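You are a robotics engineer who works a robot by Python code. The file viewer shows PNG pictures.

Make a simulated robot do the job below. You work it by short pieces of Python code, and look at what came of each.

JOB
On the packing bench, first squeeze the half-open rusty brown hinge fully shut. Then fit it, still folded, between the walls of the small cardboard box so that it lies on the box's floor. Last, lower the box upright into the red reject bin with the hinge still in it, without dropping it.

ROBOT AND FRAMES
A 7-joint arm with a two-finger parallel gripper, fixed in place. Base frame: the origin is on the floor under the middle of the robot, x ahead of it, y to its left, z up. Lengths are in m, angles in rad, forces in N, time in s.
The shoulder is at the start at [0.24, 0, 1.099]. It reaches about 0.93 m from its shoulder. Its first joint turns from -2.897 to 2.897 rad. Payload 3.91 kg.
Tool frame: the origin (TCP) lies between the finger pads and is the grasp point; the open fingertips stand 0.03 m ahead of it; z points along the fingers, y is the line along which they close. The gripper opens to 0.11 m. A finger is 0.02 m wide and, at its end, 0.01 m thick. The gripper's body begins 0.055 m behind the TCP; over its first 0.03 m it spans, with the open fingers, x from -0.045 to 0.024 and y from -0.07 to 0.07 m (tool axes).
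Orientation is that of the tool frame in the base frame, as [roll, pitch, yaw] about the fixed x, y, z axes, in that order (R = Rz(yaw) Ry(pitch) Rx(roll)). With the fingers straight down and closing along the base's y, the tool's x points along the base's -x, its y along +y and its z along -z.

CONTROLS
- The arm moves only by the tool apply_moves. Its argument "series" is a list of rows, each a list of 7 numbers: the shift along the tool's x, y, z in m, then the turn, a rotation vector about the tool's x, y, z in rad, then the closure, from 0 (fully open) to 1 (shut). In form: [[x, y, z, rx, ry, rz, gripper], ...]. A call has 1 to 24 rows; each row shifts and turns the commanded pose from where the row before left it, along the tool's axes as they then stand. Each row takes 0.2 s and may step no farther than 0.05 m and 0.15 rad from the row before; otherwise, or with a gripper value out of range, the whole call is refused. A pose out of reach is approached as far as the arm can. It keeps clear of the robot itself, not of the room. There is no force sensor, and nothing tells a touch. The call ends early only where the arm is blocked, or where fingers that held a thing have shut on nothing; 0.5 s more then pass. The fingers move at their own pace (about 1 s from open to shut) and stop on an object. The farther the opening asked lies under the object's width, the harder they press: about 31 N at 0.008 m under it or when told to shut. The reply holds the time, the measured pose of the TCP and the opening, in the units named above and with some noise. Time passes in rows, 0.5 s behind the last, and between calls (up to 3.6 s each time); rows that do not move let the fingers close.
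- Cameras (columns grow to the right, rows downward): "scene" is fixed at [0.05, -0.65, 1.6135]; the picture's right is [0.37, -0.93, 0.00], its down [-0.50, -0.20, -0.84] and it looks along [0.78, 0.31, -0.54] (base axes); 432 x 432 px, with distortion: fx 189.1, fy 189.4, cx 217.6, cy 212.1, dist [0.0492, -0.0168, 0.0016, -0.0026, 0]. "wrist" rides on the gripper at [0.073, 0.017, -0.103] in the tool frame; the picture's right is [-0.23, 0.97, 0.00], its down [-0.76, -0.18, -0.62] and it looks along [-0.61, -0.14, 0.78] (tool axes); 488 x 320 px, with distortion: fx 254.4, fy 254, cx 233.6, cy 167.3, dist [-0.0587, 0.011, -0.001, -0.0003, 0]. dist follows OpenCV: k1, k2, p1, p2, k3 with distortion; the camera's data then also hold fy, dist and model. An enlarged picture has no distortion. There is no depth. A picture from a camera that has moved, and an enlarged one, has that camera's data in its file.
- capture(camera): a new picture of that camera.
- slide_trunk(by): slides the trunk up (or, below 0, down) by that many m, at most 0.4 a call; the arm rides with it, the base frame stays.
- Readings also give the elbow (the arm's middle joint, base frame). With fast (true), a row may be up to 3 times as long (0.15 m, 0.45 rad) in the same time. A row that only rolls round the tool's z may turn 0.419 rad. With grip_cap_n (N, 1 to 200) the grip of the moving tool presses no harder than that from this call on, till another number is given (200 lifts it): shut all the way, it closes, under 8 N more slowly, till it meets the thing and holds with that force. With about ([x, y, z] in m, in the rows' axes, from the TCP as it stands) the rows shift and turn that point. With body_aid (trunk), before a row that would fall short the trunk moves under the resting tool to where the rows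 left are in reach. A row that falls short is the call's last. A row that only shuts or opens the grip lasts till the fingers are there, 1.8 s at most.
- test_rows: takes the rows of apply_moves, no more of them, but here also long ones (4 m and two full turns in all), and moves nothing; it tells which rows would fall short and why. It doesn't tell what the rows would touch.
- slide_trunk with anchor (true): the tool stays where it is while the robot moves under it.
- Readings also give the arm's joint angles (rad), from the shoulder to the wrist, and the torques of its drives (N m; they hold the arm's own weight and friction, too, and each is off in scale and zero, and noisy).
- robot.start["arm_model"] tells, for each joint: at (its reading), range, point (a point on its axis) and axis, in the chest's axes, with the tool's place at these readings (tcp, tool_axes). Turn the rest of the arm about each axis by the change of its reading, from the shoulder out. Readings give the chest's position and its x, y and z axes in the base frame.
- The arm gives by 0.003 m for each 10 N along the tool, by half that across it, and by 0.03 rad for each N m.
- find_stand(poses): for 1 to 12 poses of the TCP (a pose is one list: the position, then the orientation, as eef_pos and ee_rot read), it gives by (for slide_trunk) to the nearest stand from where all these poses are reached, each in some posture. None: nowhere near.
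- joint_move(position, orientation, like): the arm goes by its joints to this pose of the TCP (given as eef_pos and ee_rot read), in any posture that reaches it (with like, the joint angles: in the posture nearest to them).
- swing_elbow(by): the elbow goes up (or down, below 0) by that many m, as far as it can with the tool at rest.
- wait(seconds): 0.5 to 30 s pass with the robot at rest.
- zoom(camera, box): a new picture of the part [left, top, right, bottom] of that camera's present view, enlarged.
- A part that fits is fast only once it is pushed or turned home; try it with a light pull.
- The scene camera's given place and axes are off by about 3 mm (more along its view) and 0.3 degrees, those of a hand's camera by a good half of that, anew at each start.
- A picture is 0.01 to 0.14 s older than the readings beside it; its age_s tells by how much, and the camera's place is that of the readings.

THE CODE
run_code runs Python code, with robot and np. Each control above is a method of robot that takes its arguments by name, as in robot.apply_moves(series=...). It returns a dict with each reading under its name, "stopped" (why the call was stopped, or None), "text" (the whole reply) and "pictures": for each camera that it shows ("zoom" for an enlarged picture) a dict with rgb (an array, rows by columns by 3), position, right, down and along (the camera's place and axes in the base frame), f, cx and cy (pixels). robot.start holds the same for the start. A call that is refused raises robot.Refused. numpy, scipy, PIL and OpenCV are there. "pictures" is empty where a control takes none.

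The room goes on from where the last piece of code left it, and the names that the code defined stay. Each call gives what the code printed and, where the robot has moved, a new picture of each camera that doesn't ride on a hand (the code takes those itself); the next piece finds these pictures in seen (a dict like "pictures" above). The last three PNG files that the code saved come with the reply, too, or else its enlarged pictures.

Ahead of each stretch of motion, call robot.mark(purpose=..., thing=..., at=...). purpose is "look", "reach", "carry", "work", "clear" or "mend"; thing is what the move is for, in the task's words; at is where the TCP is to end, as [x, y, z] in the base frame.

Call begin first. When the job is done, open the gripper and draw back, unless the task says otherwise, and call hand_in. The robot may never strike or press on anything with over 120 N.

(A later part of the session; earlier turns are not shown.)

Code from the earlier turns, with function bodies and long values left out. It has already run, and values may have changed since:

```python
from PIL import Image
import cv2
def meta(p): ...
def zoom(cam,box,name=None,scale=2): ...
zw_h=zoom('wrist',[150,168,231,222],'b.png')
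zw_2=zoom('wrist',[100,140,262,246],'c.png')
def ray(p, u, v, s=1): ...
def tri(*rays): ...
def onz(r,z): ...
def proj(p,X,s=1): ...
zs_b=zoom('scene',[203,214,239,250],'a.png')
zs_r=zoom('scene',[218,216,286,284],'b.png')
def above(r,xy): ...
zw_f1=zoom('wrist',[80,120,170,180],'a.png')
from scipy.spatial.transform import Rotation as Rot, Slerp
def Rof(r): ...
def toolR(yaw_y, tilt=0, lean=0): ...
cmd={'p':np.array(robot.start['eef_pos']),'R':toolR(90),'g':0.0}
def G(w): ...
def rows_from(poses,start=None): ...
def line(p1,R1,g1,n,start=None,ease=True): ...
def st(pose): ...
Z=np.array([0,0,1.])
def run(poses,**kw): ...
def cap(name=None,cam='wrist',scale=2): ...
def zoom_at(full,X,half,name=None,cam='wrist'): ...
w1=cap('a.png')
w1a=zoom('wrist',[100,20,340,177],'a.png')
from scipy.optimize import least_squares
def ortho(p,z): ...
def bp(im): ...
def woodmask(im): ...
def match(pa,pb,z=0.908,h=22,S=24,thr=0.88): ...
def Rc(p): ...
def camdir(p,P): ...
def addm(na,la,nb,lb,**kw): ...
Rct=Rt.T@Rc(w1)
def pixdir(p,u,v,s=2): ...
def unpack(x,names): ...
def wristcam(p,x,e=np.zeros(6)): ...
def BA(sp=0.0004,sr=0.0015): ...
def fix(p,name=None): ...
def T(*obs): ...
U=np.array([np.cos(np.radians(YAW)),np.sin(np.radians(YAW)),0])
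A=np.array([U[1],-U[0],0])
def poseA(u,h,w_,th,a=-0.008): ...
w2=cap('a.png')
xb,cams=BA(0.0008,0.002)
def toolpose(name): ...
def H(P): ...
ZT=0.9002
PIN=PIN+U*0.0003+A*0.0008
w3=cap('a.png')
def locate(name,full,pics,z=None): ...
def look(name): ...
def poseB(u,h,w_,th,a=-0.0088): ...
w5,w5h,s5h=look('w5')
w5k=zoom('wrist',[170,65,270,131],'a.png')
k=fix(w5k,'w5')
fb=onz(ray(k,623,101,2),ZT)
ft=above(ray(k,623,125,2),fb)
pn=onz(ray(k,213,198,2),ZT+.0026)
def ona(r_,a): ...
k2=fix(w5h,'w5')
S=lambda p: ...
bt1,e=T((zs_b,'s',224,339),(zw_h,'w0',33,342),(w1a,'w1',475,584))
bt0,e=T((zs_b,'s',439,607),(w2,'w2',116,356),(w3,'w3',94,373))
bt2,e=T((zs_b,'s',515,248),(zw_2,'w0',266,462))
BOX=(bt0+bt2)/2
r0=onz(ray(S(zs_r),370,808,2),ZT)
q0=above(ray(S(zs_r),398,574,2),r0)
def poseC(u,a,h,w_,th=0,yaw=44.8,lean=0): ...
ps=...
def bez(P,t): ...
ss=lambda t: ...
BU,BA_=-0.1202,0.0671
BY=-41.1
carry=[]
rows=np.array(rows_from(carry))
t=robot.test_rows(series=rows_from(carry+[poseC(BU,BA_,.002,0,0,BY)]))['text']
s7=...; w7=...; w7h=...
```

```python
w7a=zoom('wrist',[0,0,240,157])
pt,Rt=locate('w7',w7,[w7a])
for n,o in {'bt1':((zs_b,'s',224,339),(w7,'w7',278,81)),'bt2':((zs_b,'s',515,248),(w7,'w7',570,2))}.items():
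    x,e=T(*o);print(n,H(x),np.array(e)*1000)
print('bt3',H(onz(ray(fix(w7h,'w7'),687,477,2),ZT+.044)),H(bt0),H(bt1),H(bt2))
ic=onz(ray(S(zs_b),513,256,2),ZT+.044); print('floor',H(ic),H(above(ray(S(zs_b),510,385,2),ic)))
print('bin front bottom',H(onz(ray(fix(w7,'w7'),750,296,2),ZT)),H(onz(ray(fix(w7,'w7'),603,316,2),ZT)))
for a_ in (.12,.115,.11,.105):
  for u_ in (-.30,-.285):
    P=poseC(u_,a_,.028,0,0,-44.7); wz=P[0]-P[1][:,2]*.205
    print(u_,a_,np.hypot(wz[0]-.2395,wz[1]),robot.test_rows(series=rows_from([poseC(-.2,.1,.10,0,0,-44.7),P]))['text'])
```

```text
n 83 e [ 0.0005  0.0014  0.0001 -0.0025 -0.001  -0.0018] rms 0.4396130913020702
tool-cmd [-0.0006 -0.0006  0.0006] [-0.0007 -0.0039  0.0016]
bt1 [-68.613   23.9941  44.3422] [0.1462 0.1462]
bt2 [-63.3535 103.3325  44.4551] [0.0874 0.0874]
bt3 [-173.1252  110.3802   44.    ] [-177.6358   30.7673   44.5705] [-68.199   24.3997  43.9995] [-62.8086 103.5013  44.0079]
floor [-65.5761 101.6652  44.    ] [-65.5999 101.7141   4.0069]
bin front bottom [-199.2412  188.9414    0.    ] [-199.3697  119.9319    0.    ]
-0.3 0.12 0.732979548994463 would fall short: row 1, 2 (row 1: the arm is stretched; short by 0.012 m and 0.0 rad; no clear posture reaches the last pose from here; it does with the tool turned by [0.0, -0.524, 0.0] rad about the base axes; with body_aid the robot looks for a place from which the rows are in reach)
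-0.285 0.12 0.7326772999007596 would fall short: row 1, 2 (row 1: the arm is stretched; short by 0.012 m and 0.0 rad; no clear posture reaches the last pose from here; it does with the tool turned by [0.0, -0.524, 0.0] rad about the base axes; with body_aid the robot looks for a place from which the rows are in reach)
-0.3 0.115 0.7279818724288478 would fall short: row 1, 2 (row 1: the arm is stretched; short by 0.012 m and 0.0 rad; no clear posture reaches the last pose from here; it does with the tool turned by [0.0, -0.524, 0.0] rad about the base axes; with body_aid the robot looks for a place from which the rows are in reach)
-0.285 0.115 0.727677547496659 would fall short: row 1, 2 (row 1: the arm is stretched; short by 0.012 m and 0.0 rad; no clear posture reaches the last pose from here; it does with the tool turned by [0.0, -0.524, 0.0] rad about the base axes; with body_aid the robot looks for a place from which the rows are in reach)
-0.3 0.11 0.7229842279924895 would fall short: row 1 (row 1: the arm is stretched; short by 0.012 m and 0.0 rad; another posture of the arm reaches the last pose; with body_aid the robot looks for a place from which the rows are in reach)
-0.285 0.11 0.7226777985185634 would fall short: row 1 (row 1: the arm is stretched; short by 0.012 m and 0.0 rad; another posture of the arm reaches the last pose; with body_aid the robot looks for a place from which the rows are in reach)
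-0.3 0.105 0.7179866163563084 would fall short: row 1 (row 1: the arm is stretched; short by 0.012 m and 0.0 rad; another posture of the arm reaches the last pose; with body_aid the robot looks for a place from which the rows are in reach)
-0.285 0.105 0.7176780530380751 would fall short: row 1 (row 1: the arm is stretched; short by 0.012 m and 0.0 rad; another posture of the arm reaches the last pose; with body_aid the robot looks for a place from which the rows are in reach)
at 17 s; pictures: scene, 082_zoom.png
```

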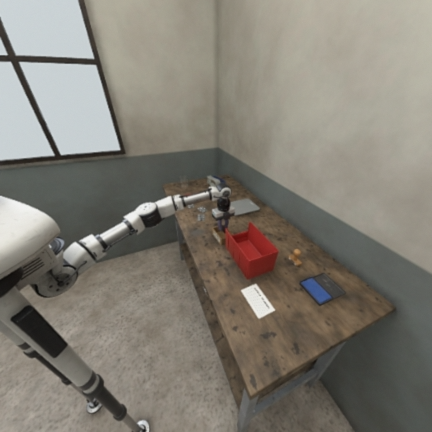

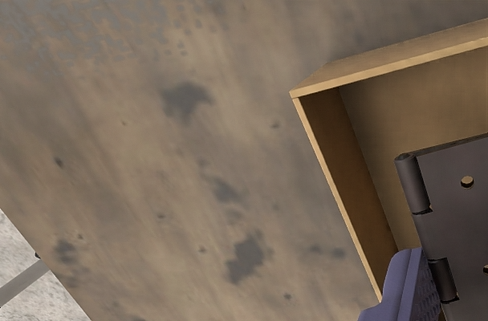

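```python
k=fix(w7a,'w7'); ic=onz(ray(k,298.5,97.5,1),ZT+.0442); fl=above(ray(k,339,88,1),ic); print(H(ic),H(fl))
hf=0.003
P=poseC(BU,BA_,hf,0,0,BY)
robot.mark(purpose='carry',thing='folded hinge into the small cardboard box',at=[float(v) for v in P[0]])
r=run([poseC(BU,BA_,h_,0,0,BY) for h_ in (.056,.046,.035,.025,.016,.010,.006,.004,hf)])
w8=cap('a.png'); w8h=zoom('wrist',[130,50,370,207],'b.png'); s8=zoom('scene',[195,200,249,254],'c.png')
```

```text
[-70.3161  25.6404  44.2   ] [-75.0952  28.273   10.4517]
stopped None pos [0.8319, -0.3664, 0.9343] err [-0.0016 -0.0002  0.0011] rerr [-0.0006 -0.002  -0.0025] w 0.0258
q [0.187, 1.616, 1.541, 0.733, -1.581, -1.621, 1.367] tau [0.36, 20.24, -4.05, 0.66, 0.02, 0.22, -0.07] elbow [0.5852, -0.1006, 1.1215] chest [0.1403, -0.0006, 1.1025]
at 19 s; pictures: scene, a.png, b.png, c.png
```

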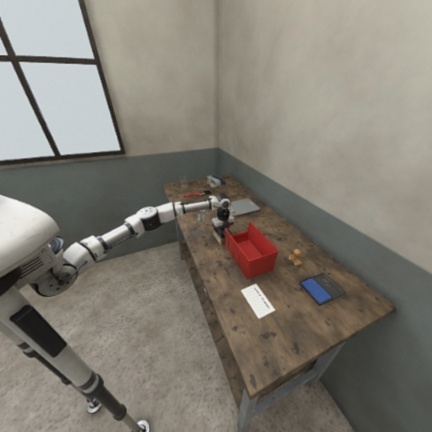

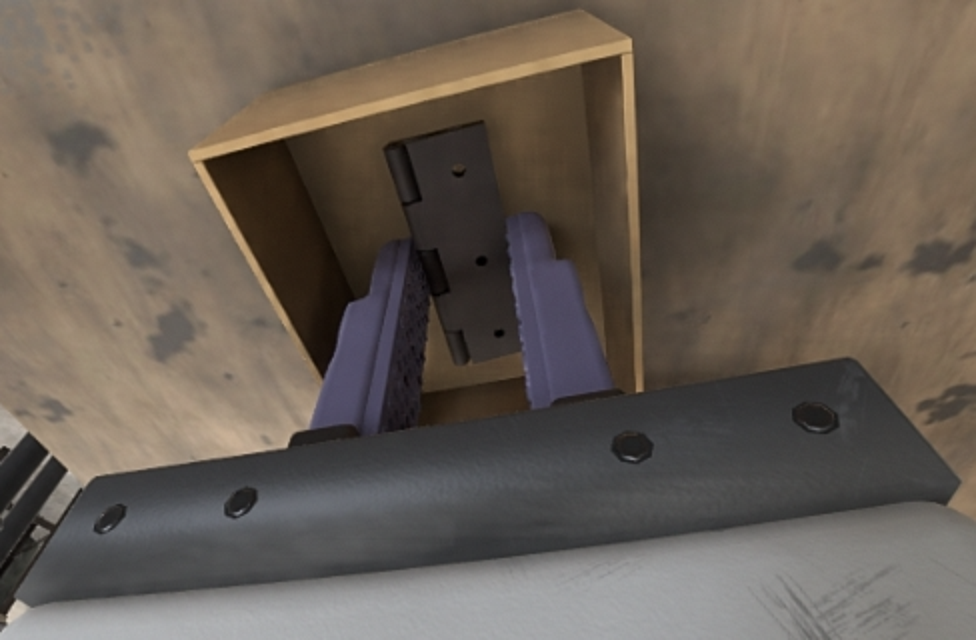

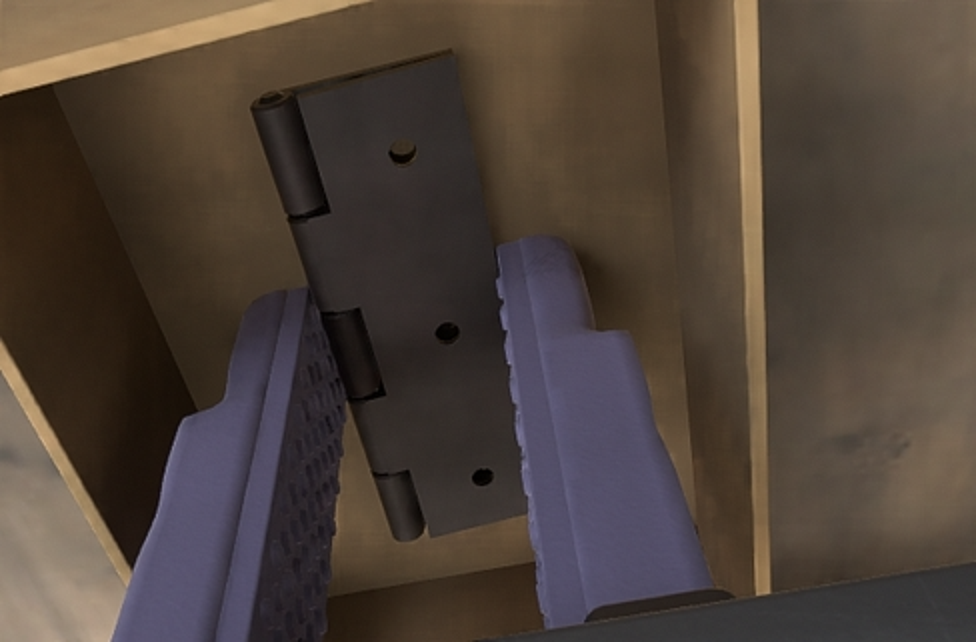

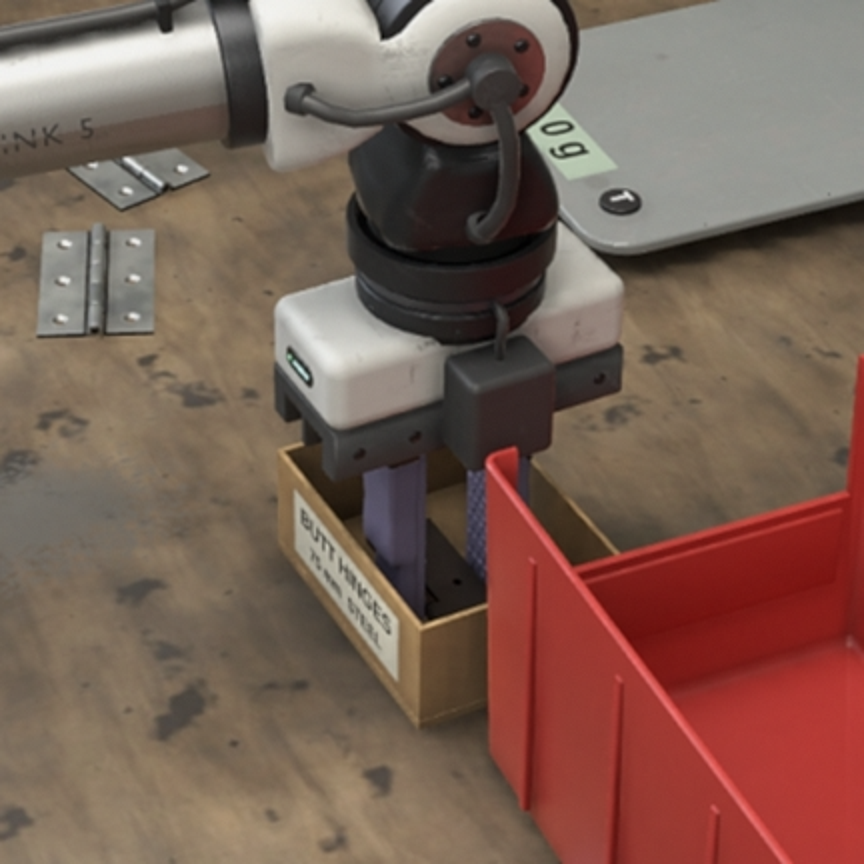

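```python
def W(u,a,h): return PIN+U*u/1000+A*a/1000+Z*(ZT+h/1000)
def bincorners(b):
    uc,ac,L,Wd,Ht,ps=b; c,s=np.cos(np.radians(ps)),np.sin(np.radians(ps)); C={}
    for su in (-1,1):
        for sa in (-1,1):
            for k in (0,1): C[su,sa,k]=W(uc+c*su*L/2-s*sa*Wd/2,ac+s*su*L/2+c*sa*Wd/2,k*Ht)
    return C
def draw(p,C,s=2):
    im=cv2.resize(p['rgb'],None,fx=s,fy=s,interpolation=cv2.INTER_CUBIC)
    for k1 in C:
        for k2 in C:
            if k1<k2 and sum(a!=b for a,b in zip(k1,k2))==1:
                pts=np.array([proj(p,C[k1]+(C[k2]-C[k1])*t,s) for t in np.linspace(0,1,12)])
                cv2.polylines(im,[np.round(pts*16).astype(np.int32)],False,(0,255,255),1,cv2.LINE_AA,4)
    return im
sr=S(zs_r)
L_=[(sr,(110,424),(1,-1,0),(-1,-1,0)),(sr,(360,797),(1,-1,0),(-1,-1,0)),(sr,(390,803),(-1,-1,0),(-1,1,0)),(sr,(692,688),(-1,-1,0),(-1,1,0)),
 (sr,(418,81),(1,1,1),(-1,1,1)),(sr,(764,432),(1,1,1),(-1,1,1)),(sr,(96,170),(1,-1,1),(-1,-1,1)),(sr,(385,563),(1,-1,1),(-1,-1,1)),
 (sr,(412,571),(-1,-1,1),(-1,1,1)),(sr,(762,450),(-1,-1,1),(-1,1,1)),(sr,(110,155),(1,-1,1),(1,1,1)),(sr,(398,79),(1,-1,1),(1,1,1)),
 (fix(w7,'w7'),(740,297),(1,-1,0),(1,1,0)),(fix(w7,'w7'),(603,316),(1,-1,0),(1,1,0)),
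 (fix(w1,'w1'),(12,386),(1,-1,1),(-1,-1,1)),(fix(w1,'w1'),(190,427),(1,-1,1),(-1,-1,1)),
 (fix(w1a,'w1'),(5,529),(1,-1,0),(-1,-1,0)),(fix(w1a,'w1'),(222,540),(1,-1,0),(-1,-1,0)),
 (fix(zw_f1,'w0'),(3,433),(1,-1,0),(-1,-1,0)),(fix(zw_f1,'w0'),(203,512),(1,-1,0),(-1,-1,0))]
def resb(b):
    C=bincorners(b);out=[]
    for p,uv,k1,k2 in L_:
        o,d=ray(p,*uv,2); n=np.cross(d,C[k2]-C[k1]); n/=np.linalg.norm(n); out.append((C[k1]-o)@n*1000)
    return out
sb_=least_squares(resb,[-310,116,235,150,125,0],loss='soft_l1'); print(sb_.x,sb_.fun)
C=bincorners(sb_.x)
Image.fromarray(draw(sr,C)).save('a.png');Image.fromarray(draw(fix(w1,'w1'),C)).save('b.png');Image.fromarray(draw(fix(w7,'w7'),C)).save('c.png')
# rail corners of the hand, in the tool frame
pt,Rt=toolpose('w7')
for uv in [(331,337),(632,251),(276,279)]: print(Rt.T@(onz(ray(S(s7),*uv,2),pt[2]+.055)-pt))
Rw=Rot.from_rotvec(xb[4:7]).as_matrix()@Rct
x,e=T((s7,'s',276,279),(w7,'w7',93,476)); print(Rt.T@(x-pt),e)
```

```text
[-310.5313  119.9213  226.5688  145.9441  122.1574    0.2954] [-0.9093  0.148   1.1975  1.3836 -0.3066  0.3068 -2.4383 -3.6674 -1.6683
 -1.4174  4.4283  4.3336 -1.1487 -1.6715  0.6598 -0.0146  0.7083  0.6511
  1.1015  0.9304]
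[-0.0213 -0.0555 -0.055 ]
[-0.0224  0.0558 -0.0549]
[ 0.0162 -0.057  -0.0551]
[ 0.0202 -0.0564 -0.0532] [0.0012502380998618981, 0.001250238099861831]
at 19 s; pictures: a.png, b.png, c.png
```

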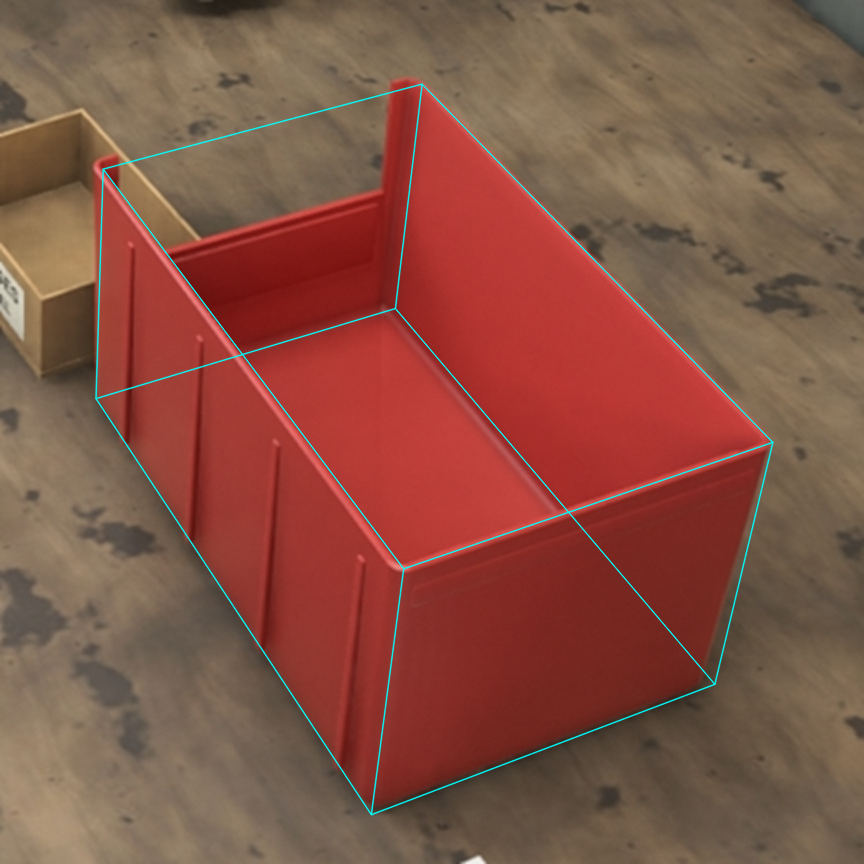

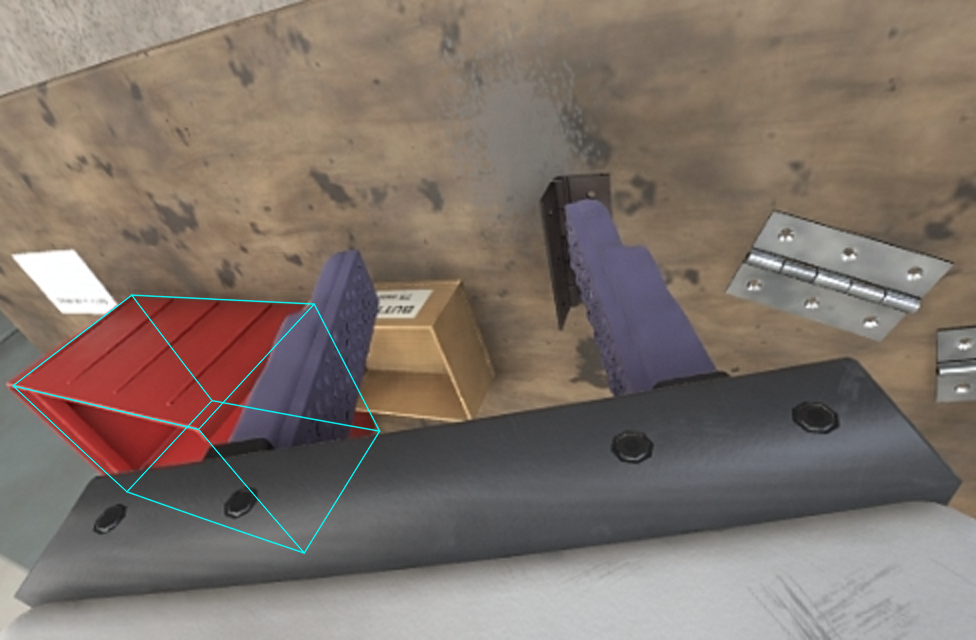

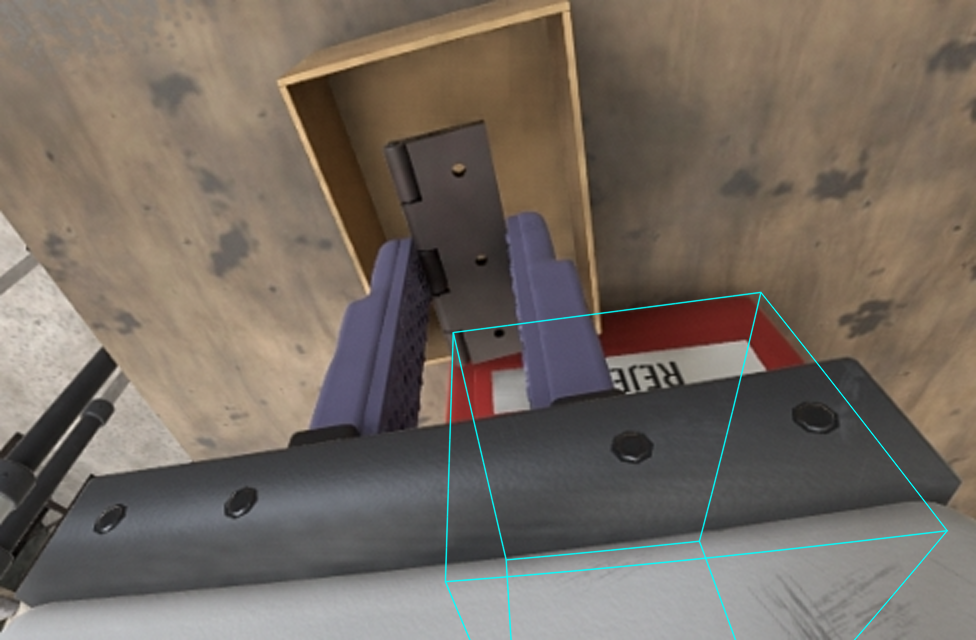

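```python
robot.mark(purpose='clear',thing='folded hinge on the box floor',at=[float(v) for v in cmd['p']])
r=run([(cmd['p'],cmd['R'],G(0.035))])
HG=0.023
ps=[poseC(BU,BA_,h_,.035,0,BY) for h_ in (.010,.023,.038,.050)]+[poseC(BU,BA_,h_,.098,0,BY) for h_ in (.057,.061,.063,.0635,.062,.058,.052,.044,.034,.027,HG)]
robot.mark(purpose='reach',thing='small cardboard box',at=[float(v) for v in ps[-1][0]])
r=run(ps)
print(r['trunk travel left (down, up)'])
w9=cap('a.png'); w9h=zoom('wrist',[130,30,370,187],'b.png'); s9=zoom('scene',[195,200,249,254],'c.png')
```

```text
stopped None pos [0.832, -0.3663, 0.9338] err [-0.0015 -0.0001  0.0006] rerr [-0.0006 -0.002  -0.0025] w 0.0347
q [0.185, 1.616, 1.541, 0.735, -1.58, -1.621, 1.367] tau [0.05, 21.11, -3.79, 0.59, -0.07, -0.11, -0.03] elbow [0.5861, -0.1017, 1.1187] chest [0.1404, -0.0006, 1.1022]
stopped None pos [0.8325, -0.3666, 0.9533] err [-0.001  -0.0004  0.0001] rerr [-0.0006 -0.002  -0.0025] w 0.0981
q [0.192, 1.662, 1.567, 0.721, -1.628, -1.639, 1.372] tau [-0.64, 22.72, -4.67, 0.8, 0.03, 0.07, -0.09] elbow [0.5857, -0.1043, 1.1306] chest [0.14, 0.0002, 1.0995]
[-0.614, 0.068]
at 24 s; pictures: scene, a.png, b.png, c.png
```

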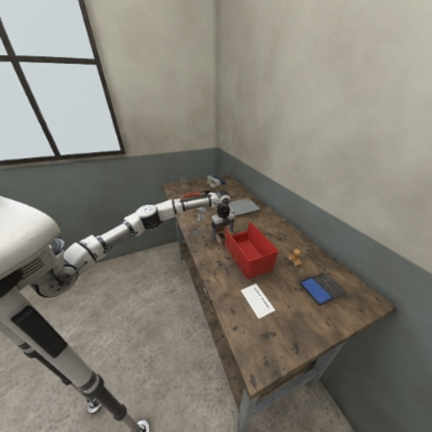

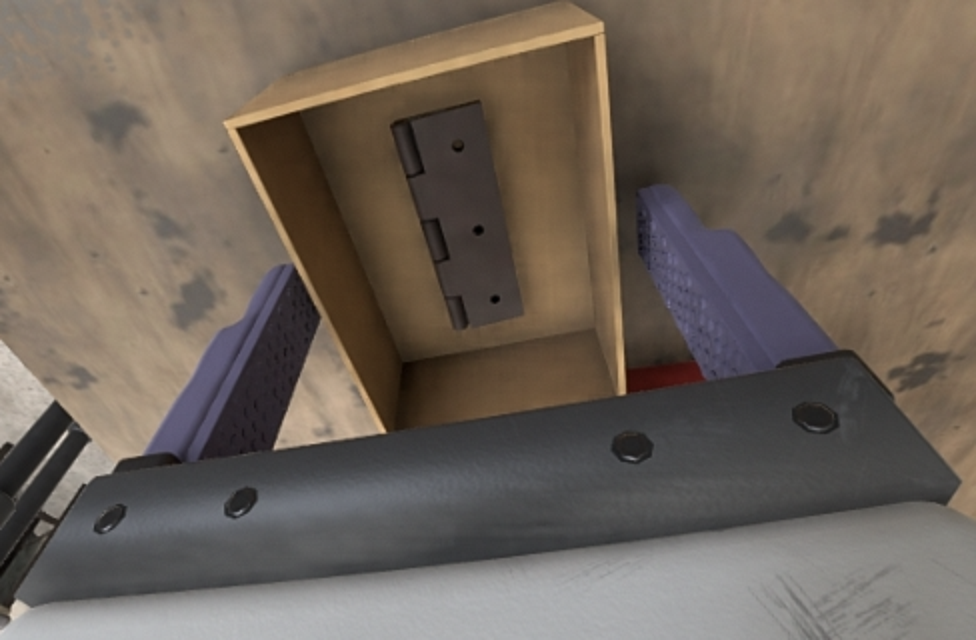

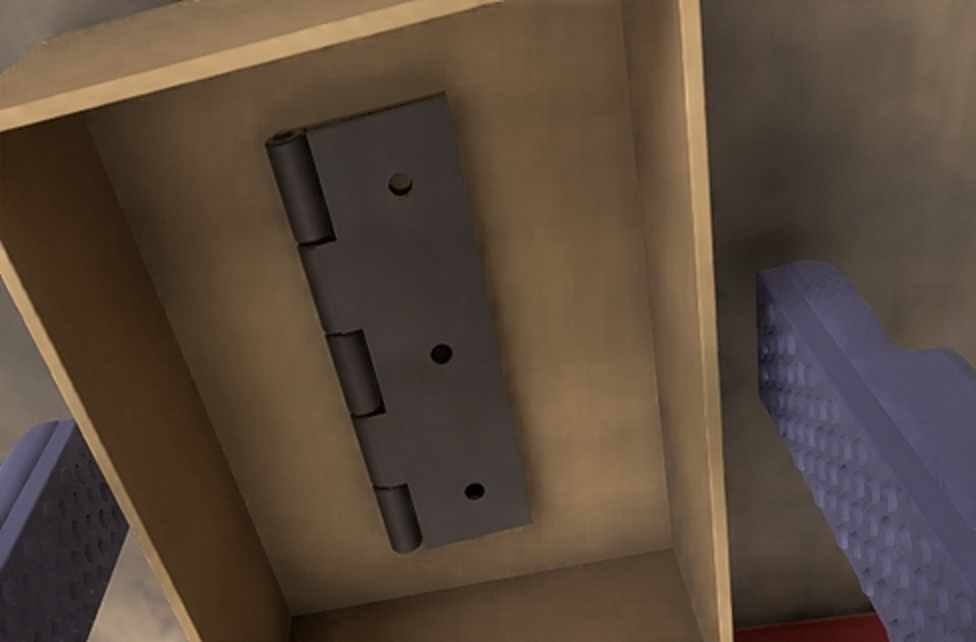

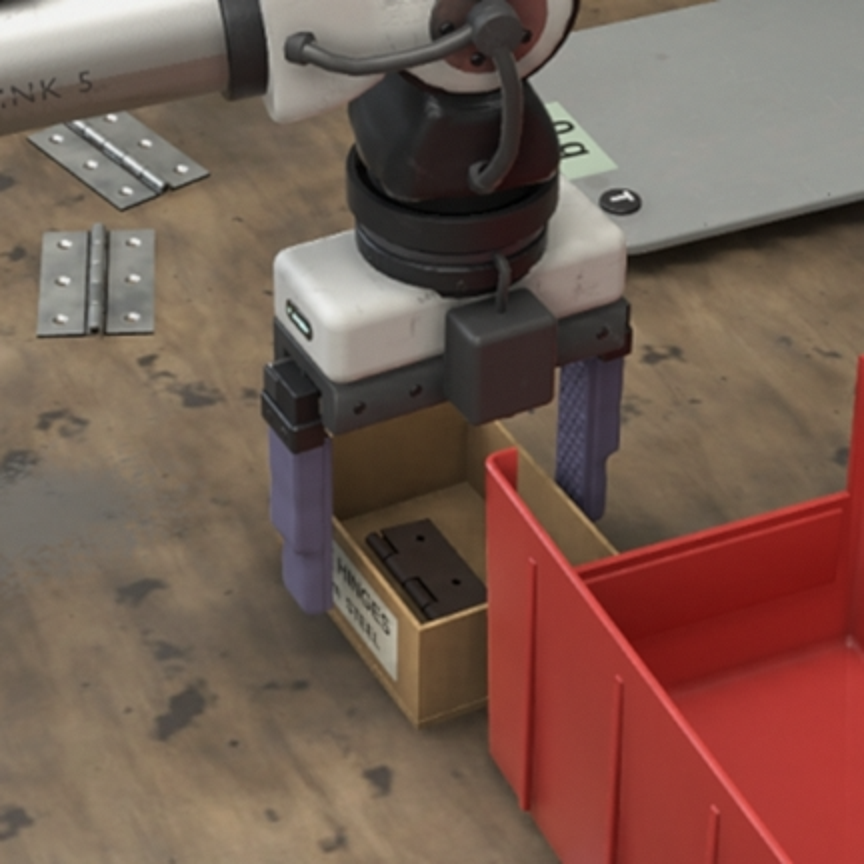

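```python
robot.mark(purpose='reach',thing='small cardboard box',at=[float(v) for v in cmd['p']])
r=run([(cmd['p'],cmd['R'],1.0)],grip_cap_n=10)
FIN=poseC(-.308,.116,HG+.005,0,-3,-44.5)
if 0.074<r['gripper_width']<0.083:
    robot.mark(purpose='carry',thing='cardboard box with the hinge into the red reject bin',at=[float(v) for v in FIN[0]])
    r=robot.slide_trunk(by=0.065); print(r['text'])
    cmd['p']=cmd['p']+Z*0.065; print(np.array(r['eef_pos'])-cmd['p'])
from scipy.interpolate import PchipInterpolator
KP=np.array([[BU,BA_,.088,0,BY],[BU+.001,BA_+.001,.125,-.4,BY],[BU-.003,BA_+.004,.152,-1.2,BY-.3],[-.150,.080,.163,-2.2,BY-1],[-.22,.098,.164,-3.2,-43.5],[-.285,.109,.162,-3.9,-44.5],[-.305,.1115,.152,-4,-44.5]])
sK=np.r_[0,np.cumsum(np.linalg.norm(np.diff(KP[:,:3],axis=0),axis=1))]; f=PchipInterpolator(sK/sK[-1],KP)
over=[]
for i in range(1,19):
    t=i/18; u_,a_,h_,th_,y_=f(.5*t+.5*ss(t)); over.append(poseC(u_,a_,h_,0,th_,y_))
down=line(*FIN,12,start=st(over[-1]))
SH=np.array([.2396,0,1.1645])
print([round(float(np.linalg.norm(p-R[:,2]*.205-SH)),4) for p,R,g in over+down])
print(robot.test_rows(series=rows_from(over+down[1::2]))['text'])
w10=cap('a.png'); s10=zoom('scene',[195,195,249,249],'c.png')
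```

```text
stopped None pos [0.8315, -0.3653, 0.9535] err [-0.002   0.0009  0.0003] rerr [-0.0006 -0.002  -0.0025] w 0.0783
q [0.192, 1.66, 1.566, 0.721, -1.627, -1.639, 1.372] tau [-0.3, 23.22, -4.52, 0.49, -0.05, -0.01, -0.05] elbow [0.5857, -0.1043, 1.1306] chest [0.14, 0.0002, 1.0993]
clock: 27.2
eef_pos: [0.8327, -0.3667, 1.0167]
ee_rot: [3.141, 0.002, 0.856]
gripper_width: 0.0783
joint angles: [0.194, 1.644, 1.534, 0.719, -1.593, -1.648, 1.372]
joint torques: [-0.25, 24.56, -4.85, 0.75, -0.05, -0.04, -0.05]
elbow: [0.588, -0.1015, 1.195]
trunk travel left (down, up): [-0.679, 0.003]
chest position: [0.1396, 0.0001, 1.1649]
chest axes: [[1.0, 0.0, -0.0004], [0.0, 1.0, 0.0001], [0.0004, -0.0001, 1.0]]
[-0.0008 -0.0005 -0.0015]
[0.7009, 0.7019, 0.7031, 0.7047, 0.7064, 0.7074, 0.708, 0.7086, 0.7096, 0.711, 0.7123, 0.7135, 0.7146, 0.7158, 0.7171, 0.7182, 0.7185, 0.7187, 0.718, 0.7173, 0.7166, 0.7159, 0.7154, 0.7151, 0.715, 0.7152, 0.7155, 0.716, 0.7165, 0.7169]
every row is in reach
at 27 s; pictures: scene, a.png, c.png
```

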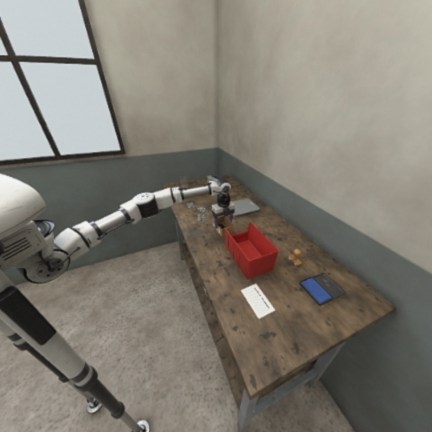

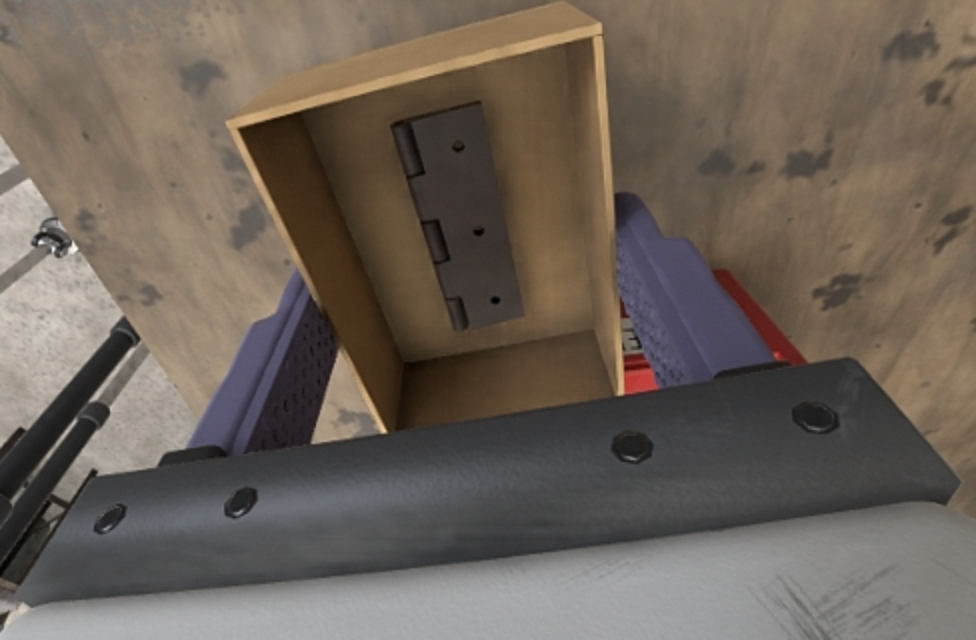

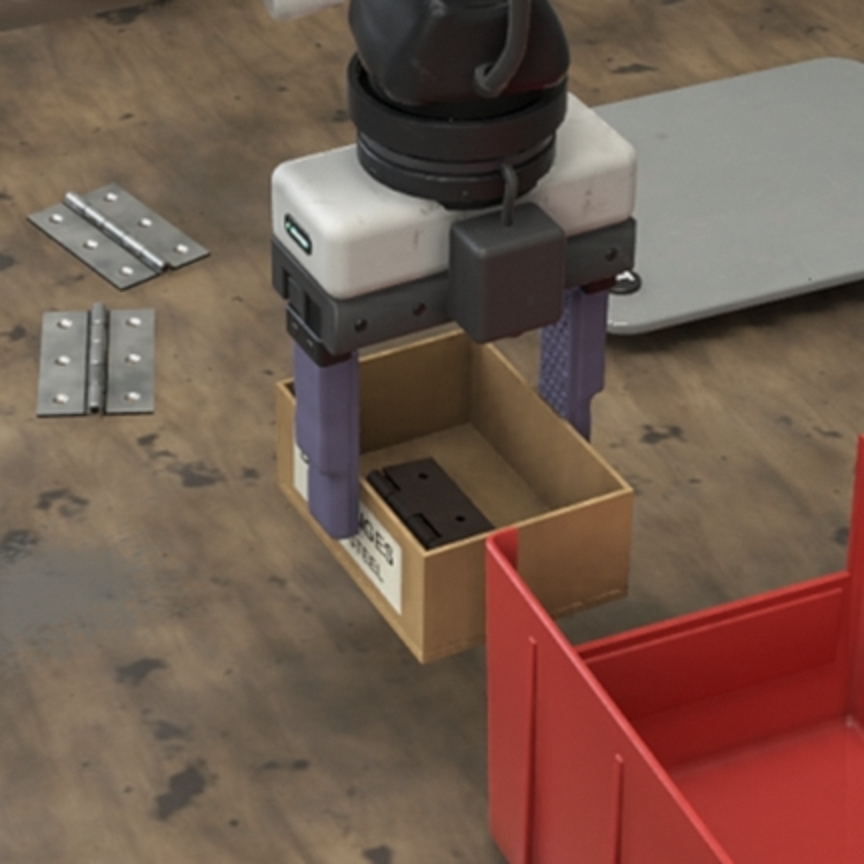

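```python
robot.mark(purpose='carry',thing='cardboard box with the hinge into the red reject bin',at=[float(v) for v in FIN[0]])
r=run(over)
w11=cap(); s11=zoom('scene',[212,198,292,278],'c.png')
Ct={}
for su,ut,ub in ((1,-190,-199),(-1,-427,-422)):
    for sa,at,ab in ((-1,44,48),(1,195,191)):
        Ct[su,sa,1]=W(ut,at,121);Ct[su,sa,0]=W(ub,ab,0)
Image.fromarray(draw(fix(w11),Ct)).save('a.png')
```

```text
stopped None pos [0.7333, -0.5285, 1.0812] err [-0.0002 -0.0012 -0.0009] rerr [ 0.0002 -0.0029 -0.0011] w 0.0784
q [0.592, 1.733, 1.504, 0.45, -1.566, -1.677, 1.299] tau [-0.47, 24.17, -2.96, 1.04, -0.03, 0.14, -0.05] elbow [0.5144, -0.2284, 1.2228] chest [0.1397, -0.0014, 1.164]
at 31 s; pictures: scene, c.png, a.png
```

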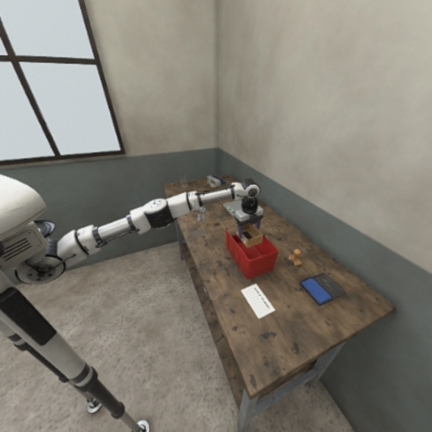

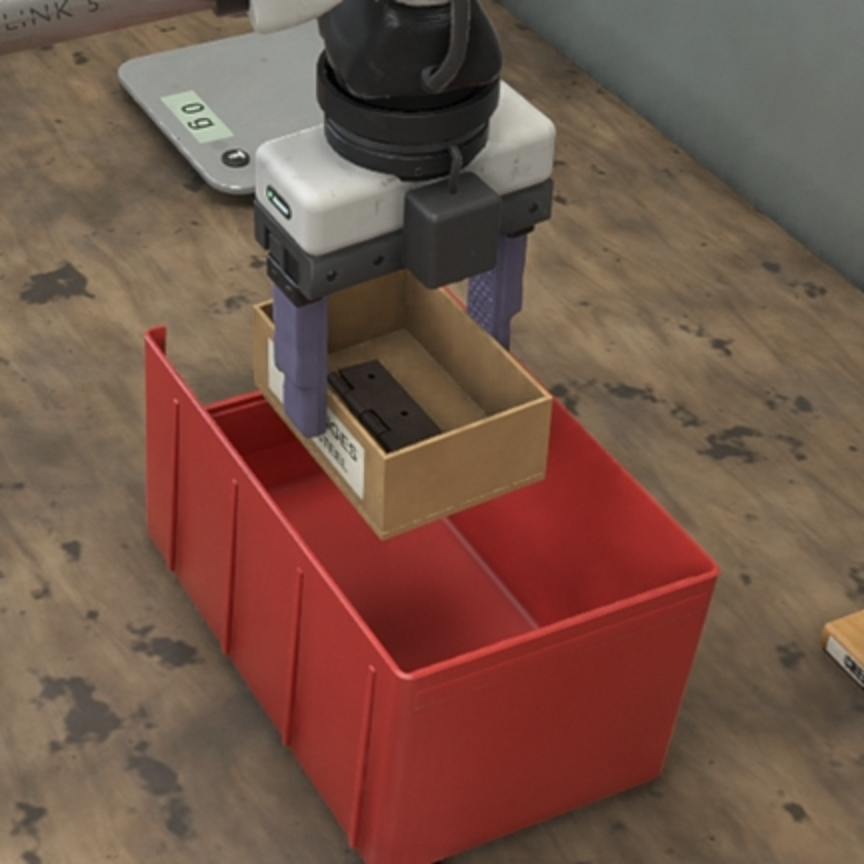

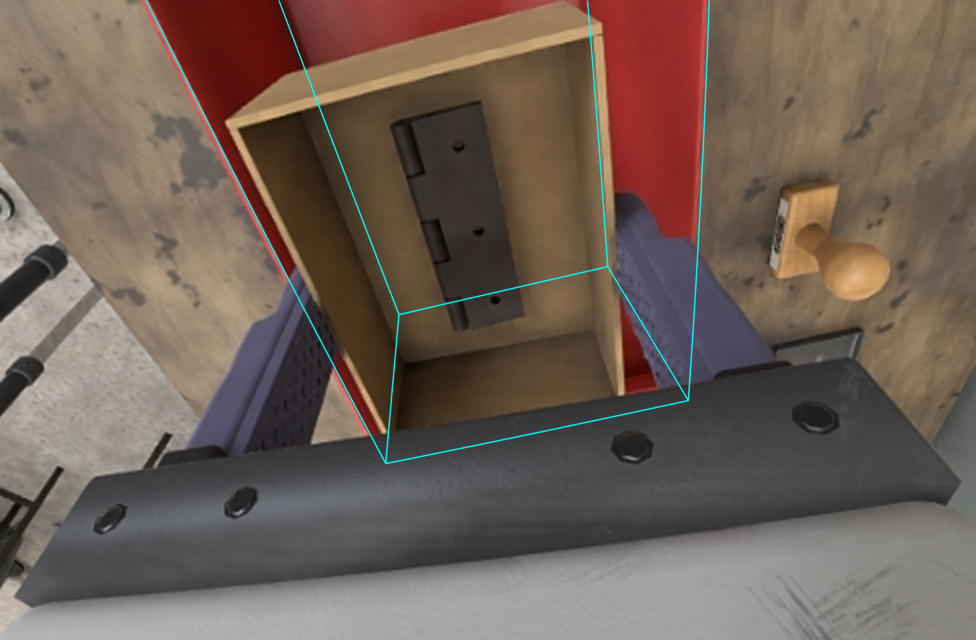

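```python
hs=[.146,.135,.121,.106,.091,.076,.062,.050,.041,.035,.031,.0285,.027]
down=[]
for h_ in hs:
    t=(.152-h_)/(.152-.027); down.append(poseC(-.305-.003*t,.1115+.004*min(1,1.4*t),h_,0,-4+1.7*t,-44.5))
print([round(float(np.linalg.norm(p-R[:,2]*.205-SH)),4) for p,R,g in down])
t=robot.test_rows(series=rows_from(down))['text'];print(t)
if 'every row' in t:
    robot.mark(purpose='carry',thing='cardboard box with the hinge into the red reject bin',at=[float(v) for v in down[-1][0]])
    r=run(down)
    w12=cap('a.png'); s12=zoom('scene',[212,204,292,284],'c.png')
```

```text
[0.7183, 0.7177, 0.7172, 0.7169, 0.717, 0.7174, 0.718, 0.7183, 0.7186, 0.7188, 0.7191, 0.7192, 0.7193]
every row is in reach
stopped None pos [0.734, -0.5332, 0.9584] err [-0.0009 -0.0004  0.0012] rerr [ 0.0025 -0.0019 -0.003 ] w 0.0784
q [0.614, 1.567, 1.56, 0.419, -1.552, -1.534, 1.312] tau [-0.23, 22.75, -2.24, 1.06, 0.07, -0.14, -0.1] elbow [0.5131, -0.2379, 1.1648] chest [0.1406, 0.0002, 1.1651]
at 34 s; pictures: scene, a.png, c.png
```

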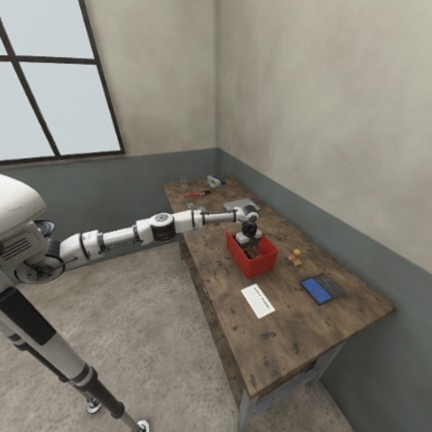

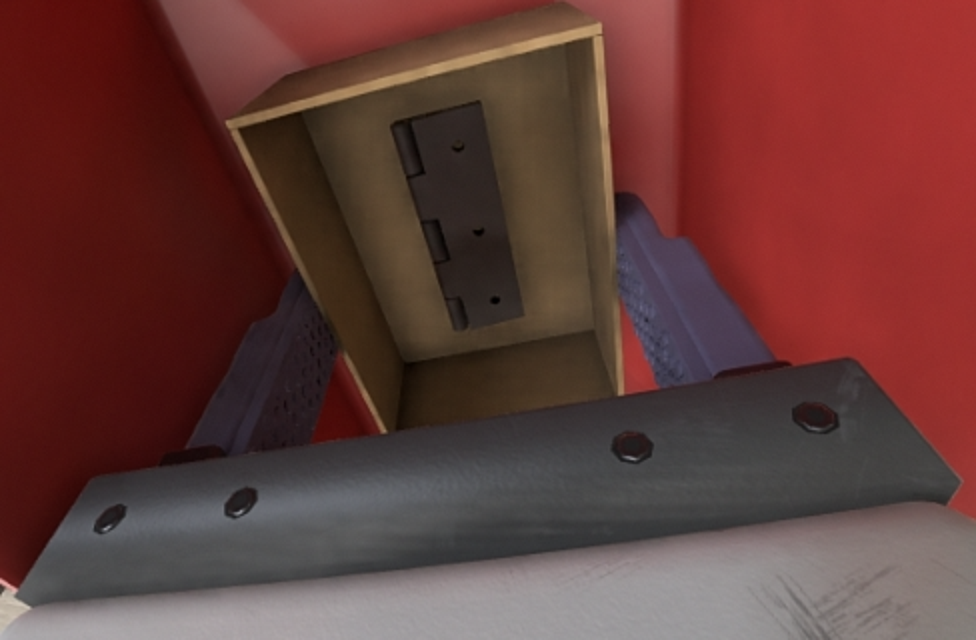

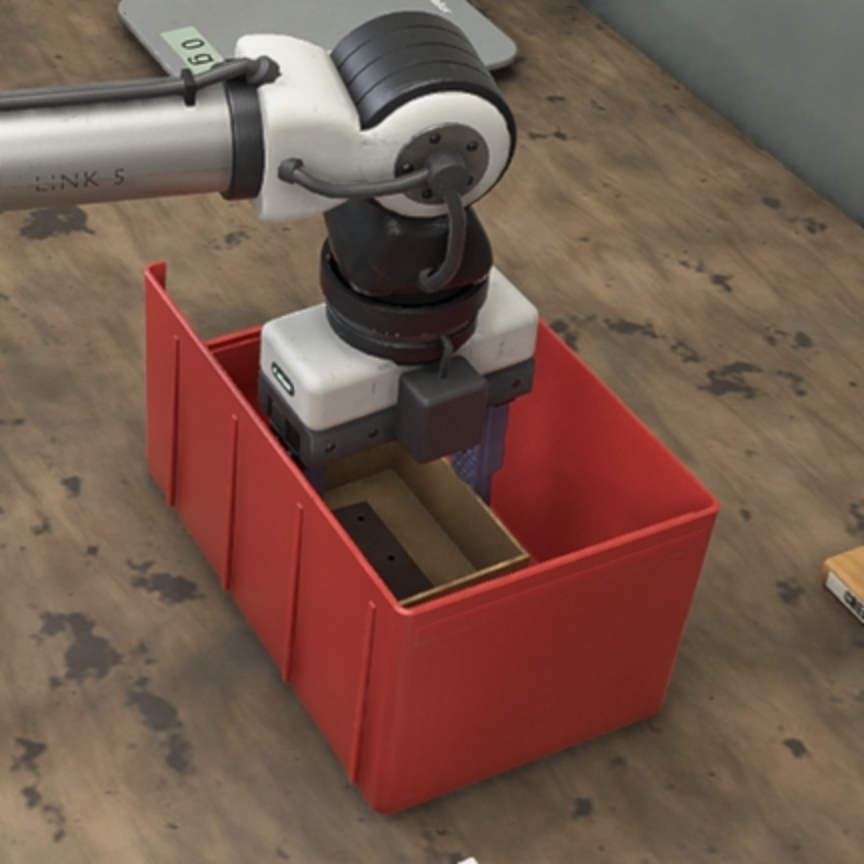

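```python
up=[poseC(u_,a_,h_,w_,th_,-44.5) for u_,a_,h_,w_,th_ in [(-.308,.1155,.035,.088,-2.4),(-.308,.1155,.050,.088,-2.6),(-.308,.115,.070,.088,-3),(-.307,.1145,.092,.088,-3.5),(-.307,.114,.115,.088,-4),(-.306,.112,.138,.088,-4.4),
 (-.304,.104,.159,.098,-4.4),(-.301,.090,.177,.11,-4.2),(-.297,.073,.190,.11,-4),(-.294,.058,.198,.11,-4),(-.292,.050,.201,.11,-4)]]
t=robot.test_rows(series=rows_from(up))['text'];print(t)
if 'every row' in t:
    robot.mark(purpose='clear',thing='cardboard box in the red reject bin',at=[float(v) for v in up[-1][0]])
    r=run([(cmd['p'],cmd['R'],G(0.088))]+up)
    w13=cap('a.png'); w13h=zoom_at(w13,W(-308,115,8),75,'b.png'); s13=zoom('scene',[218,216,286,284],'c.png')
```

```text
every row is in reach
stopped None pos [0.6971, -0.4749, 1.1304] err [-0.0019 -0.0001 -0.0007] rerr [-0.0038 -0.001   0.0001] w 0.1099
q [0.293, 1.812, 1.466, 0.99, -1.682, -1.726, 1.042] tau [-0.77, 20.6, -6.02, 0.16, -0.09, -0.01, -0.09] elbow [0.5622, -0.137, 1.2514] chest [0.1405, 0.0, 1.1647]
at 38 s; pictures: scene, a.png, b.png, c.png
```

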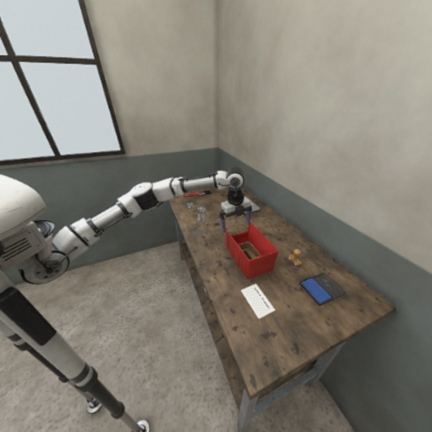

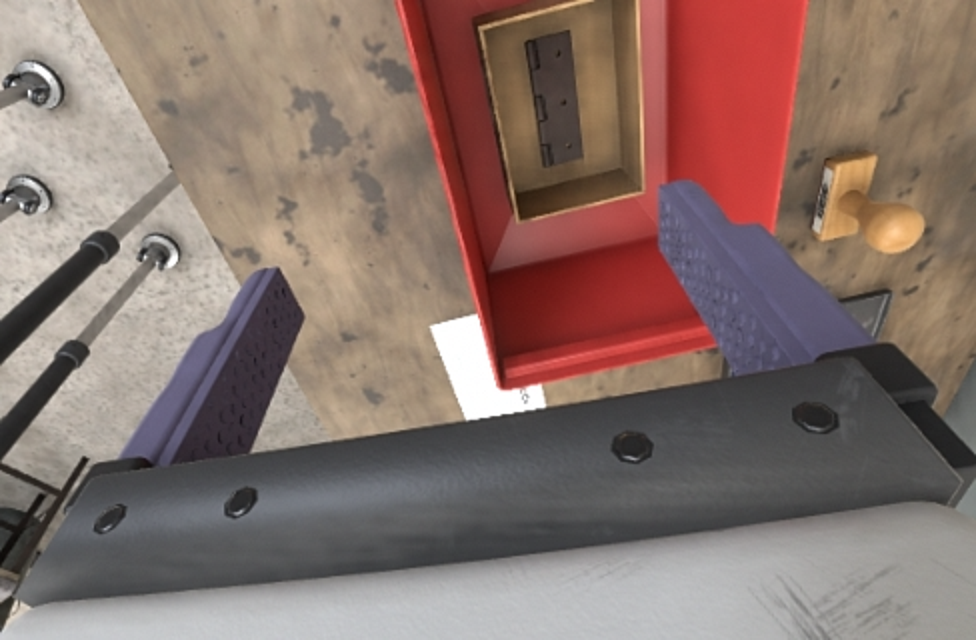

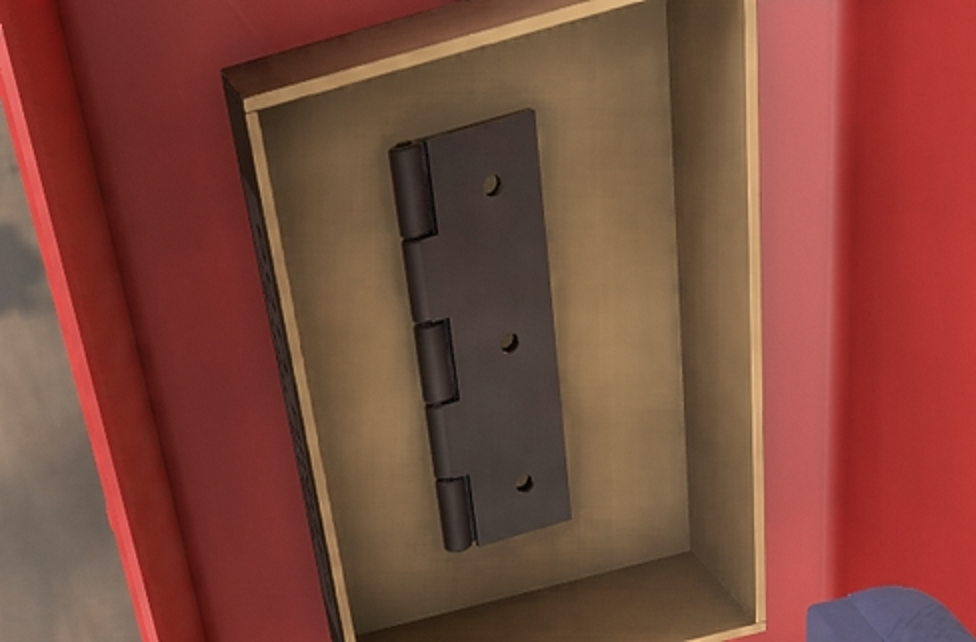

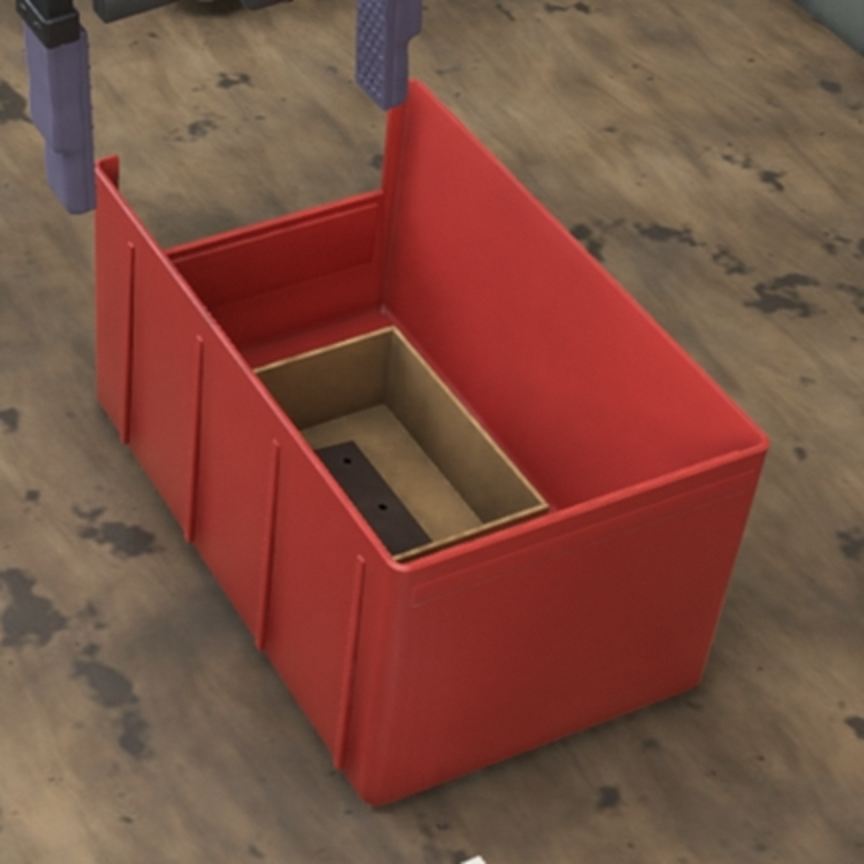

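Request:
hand_in()

```text
Handed in.
```

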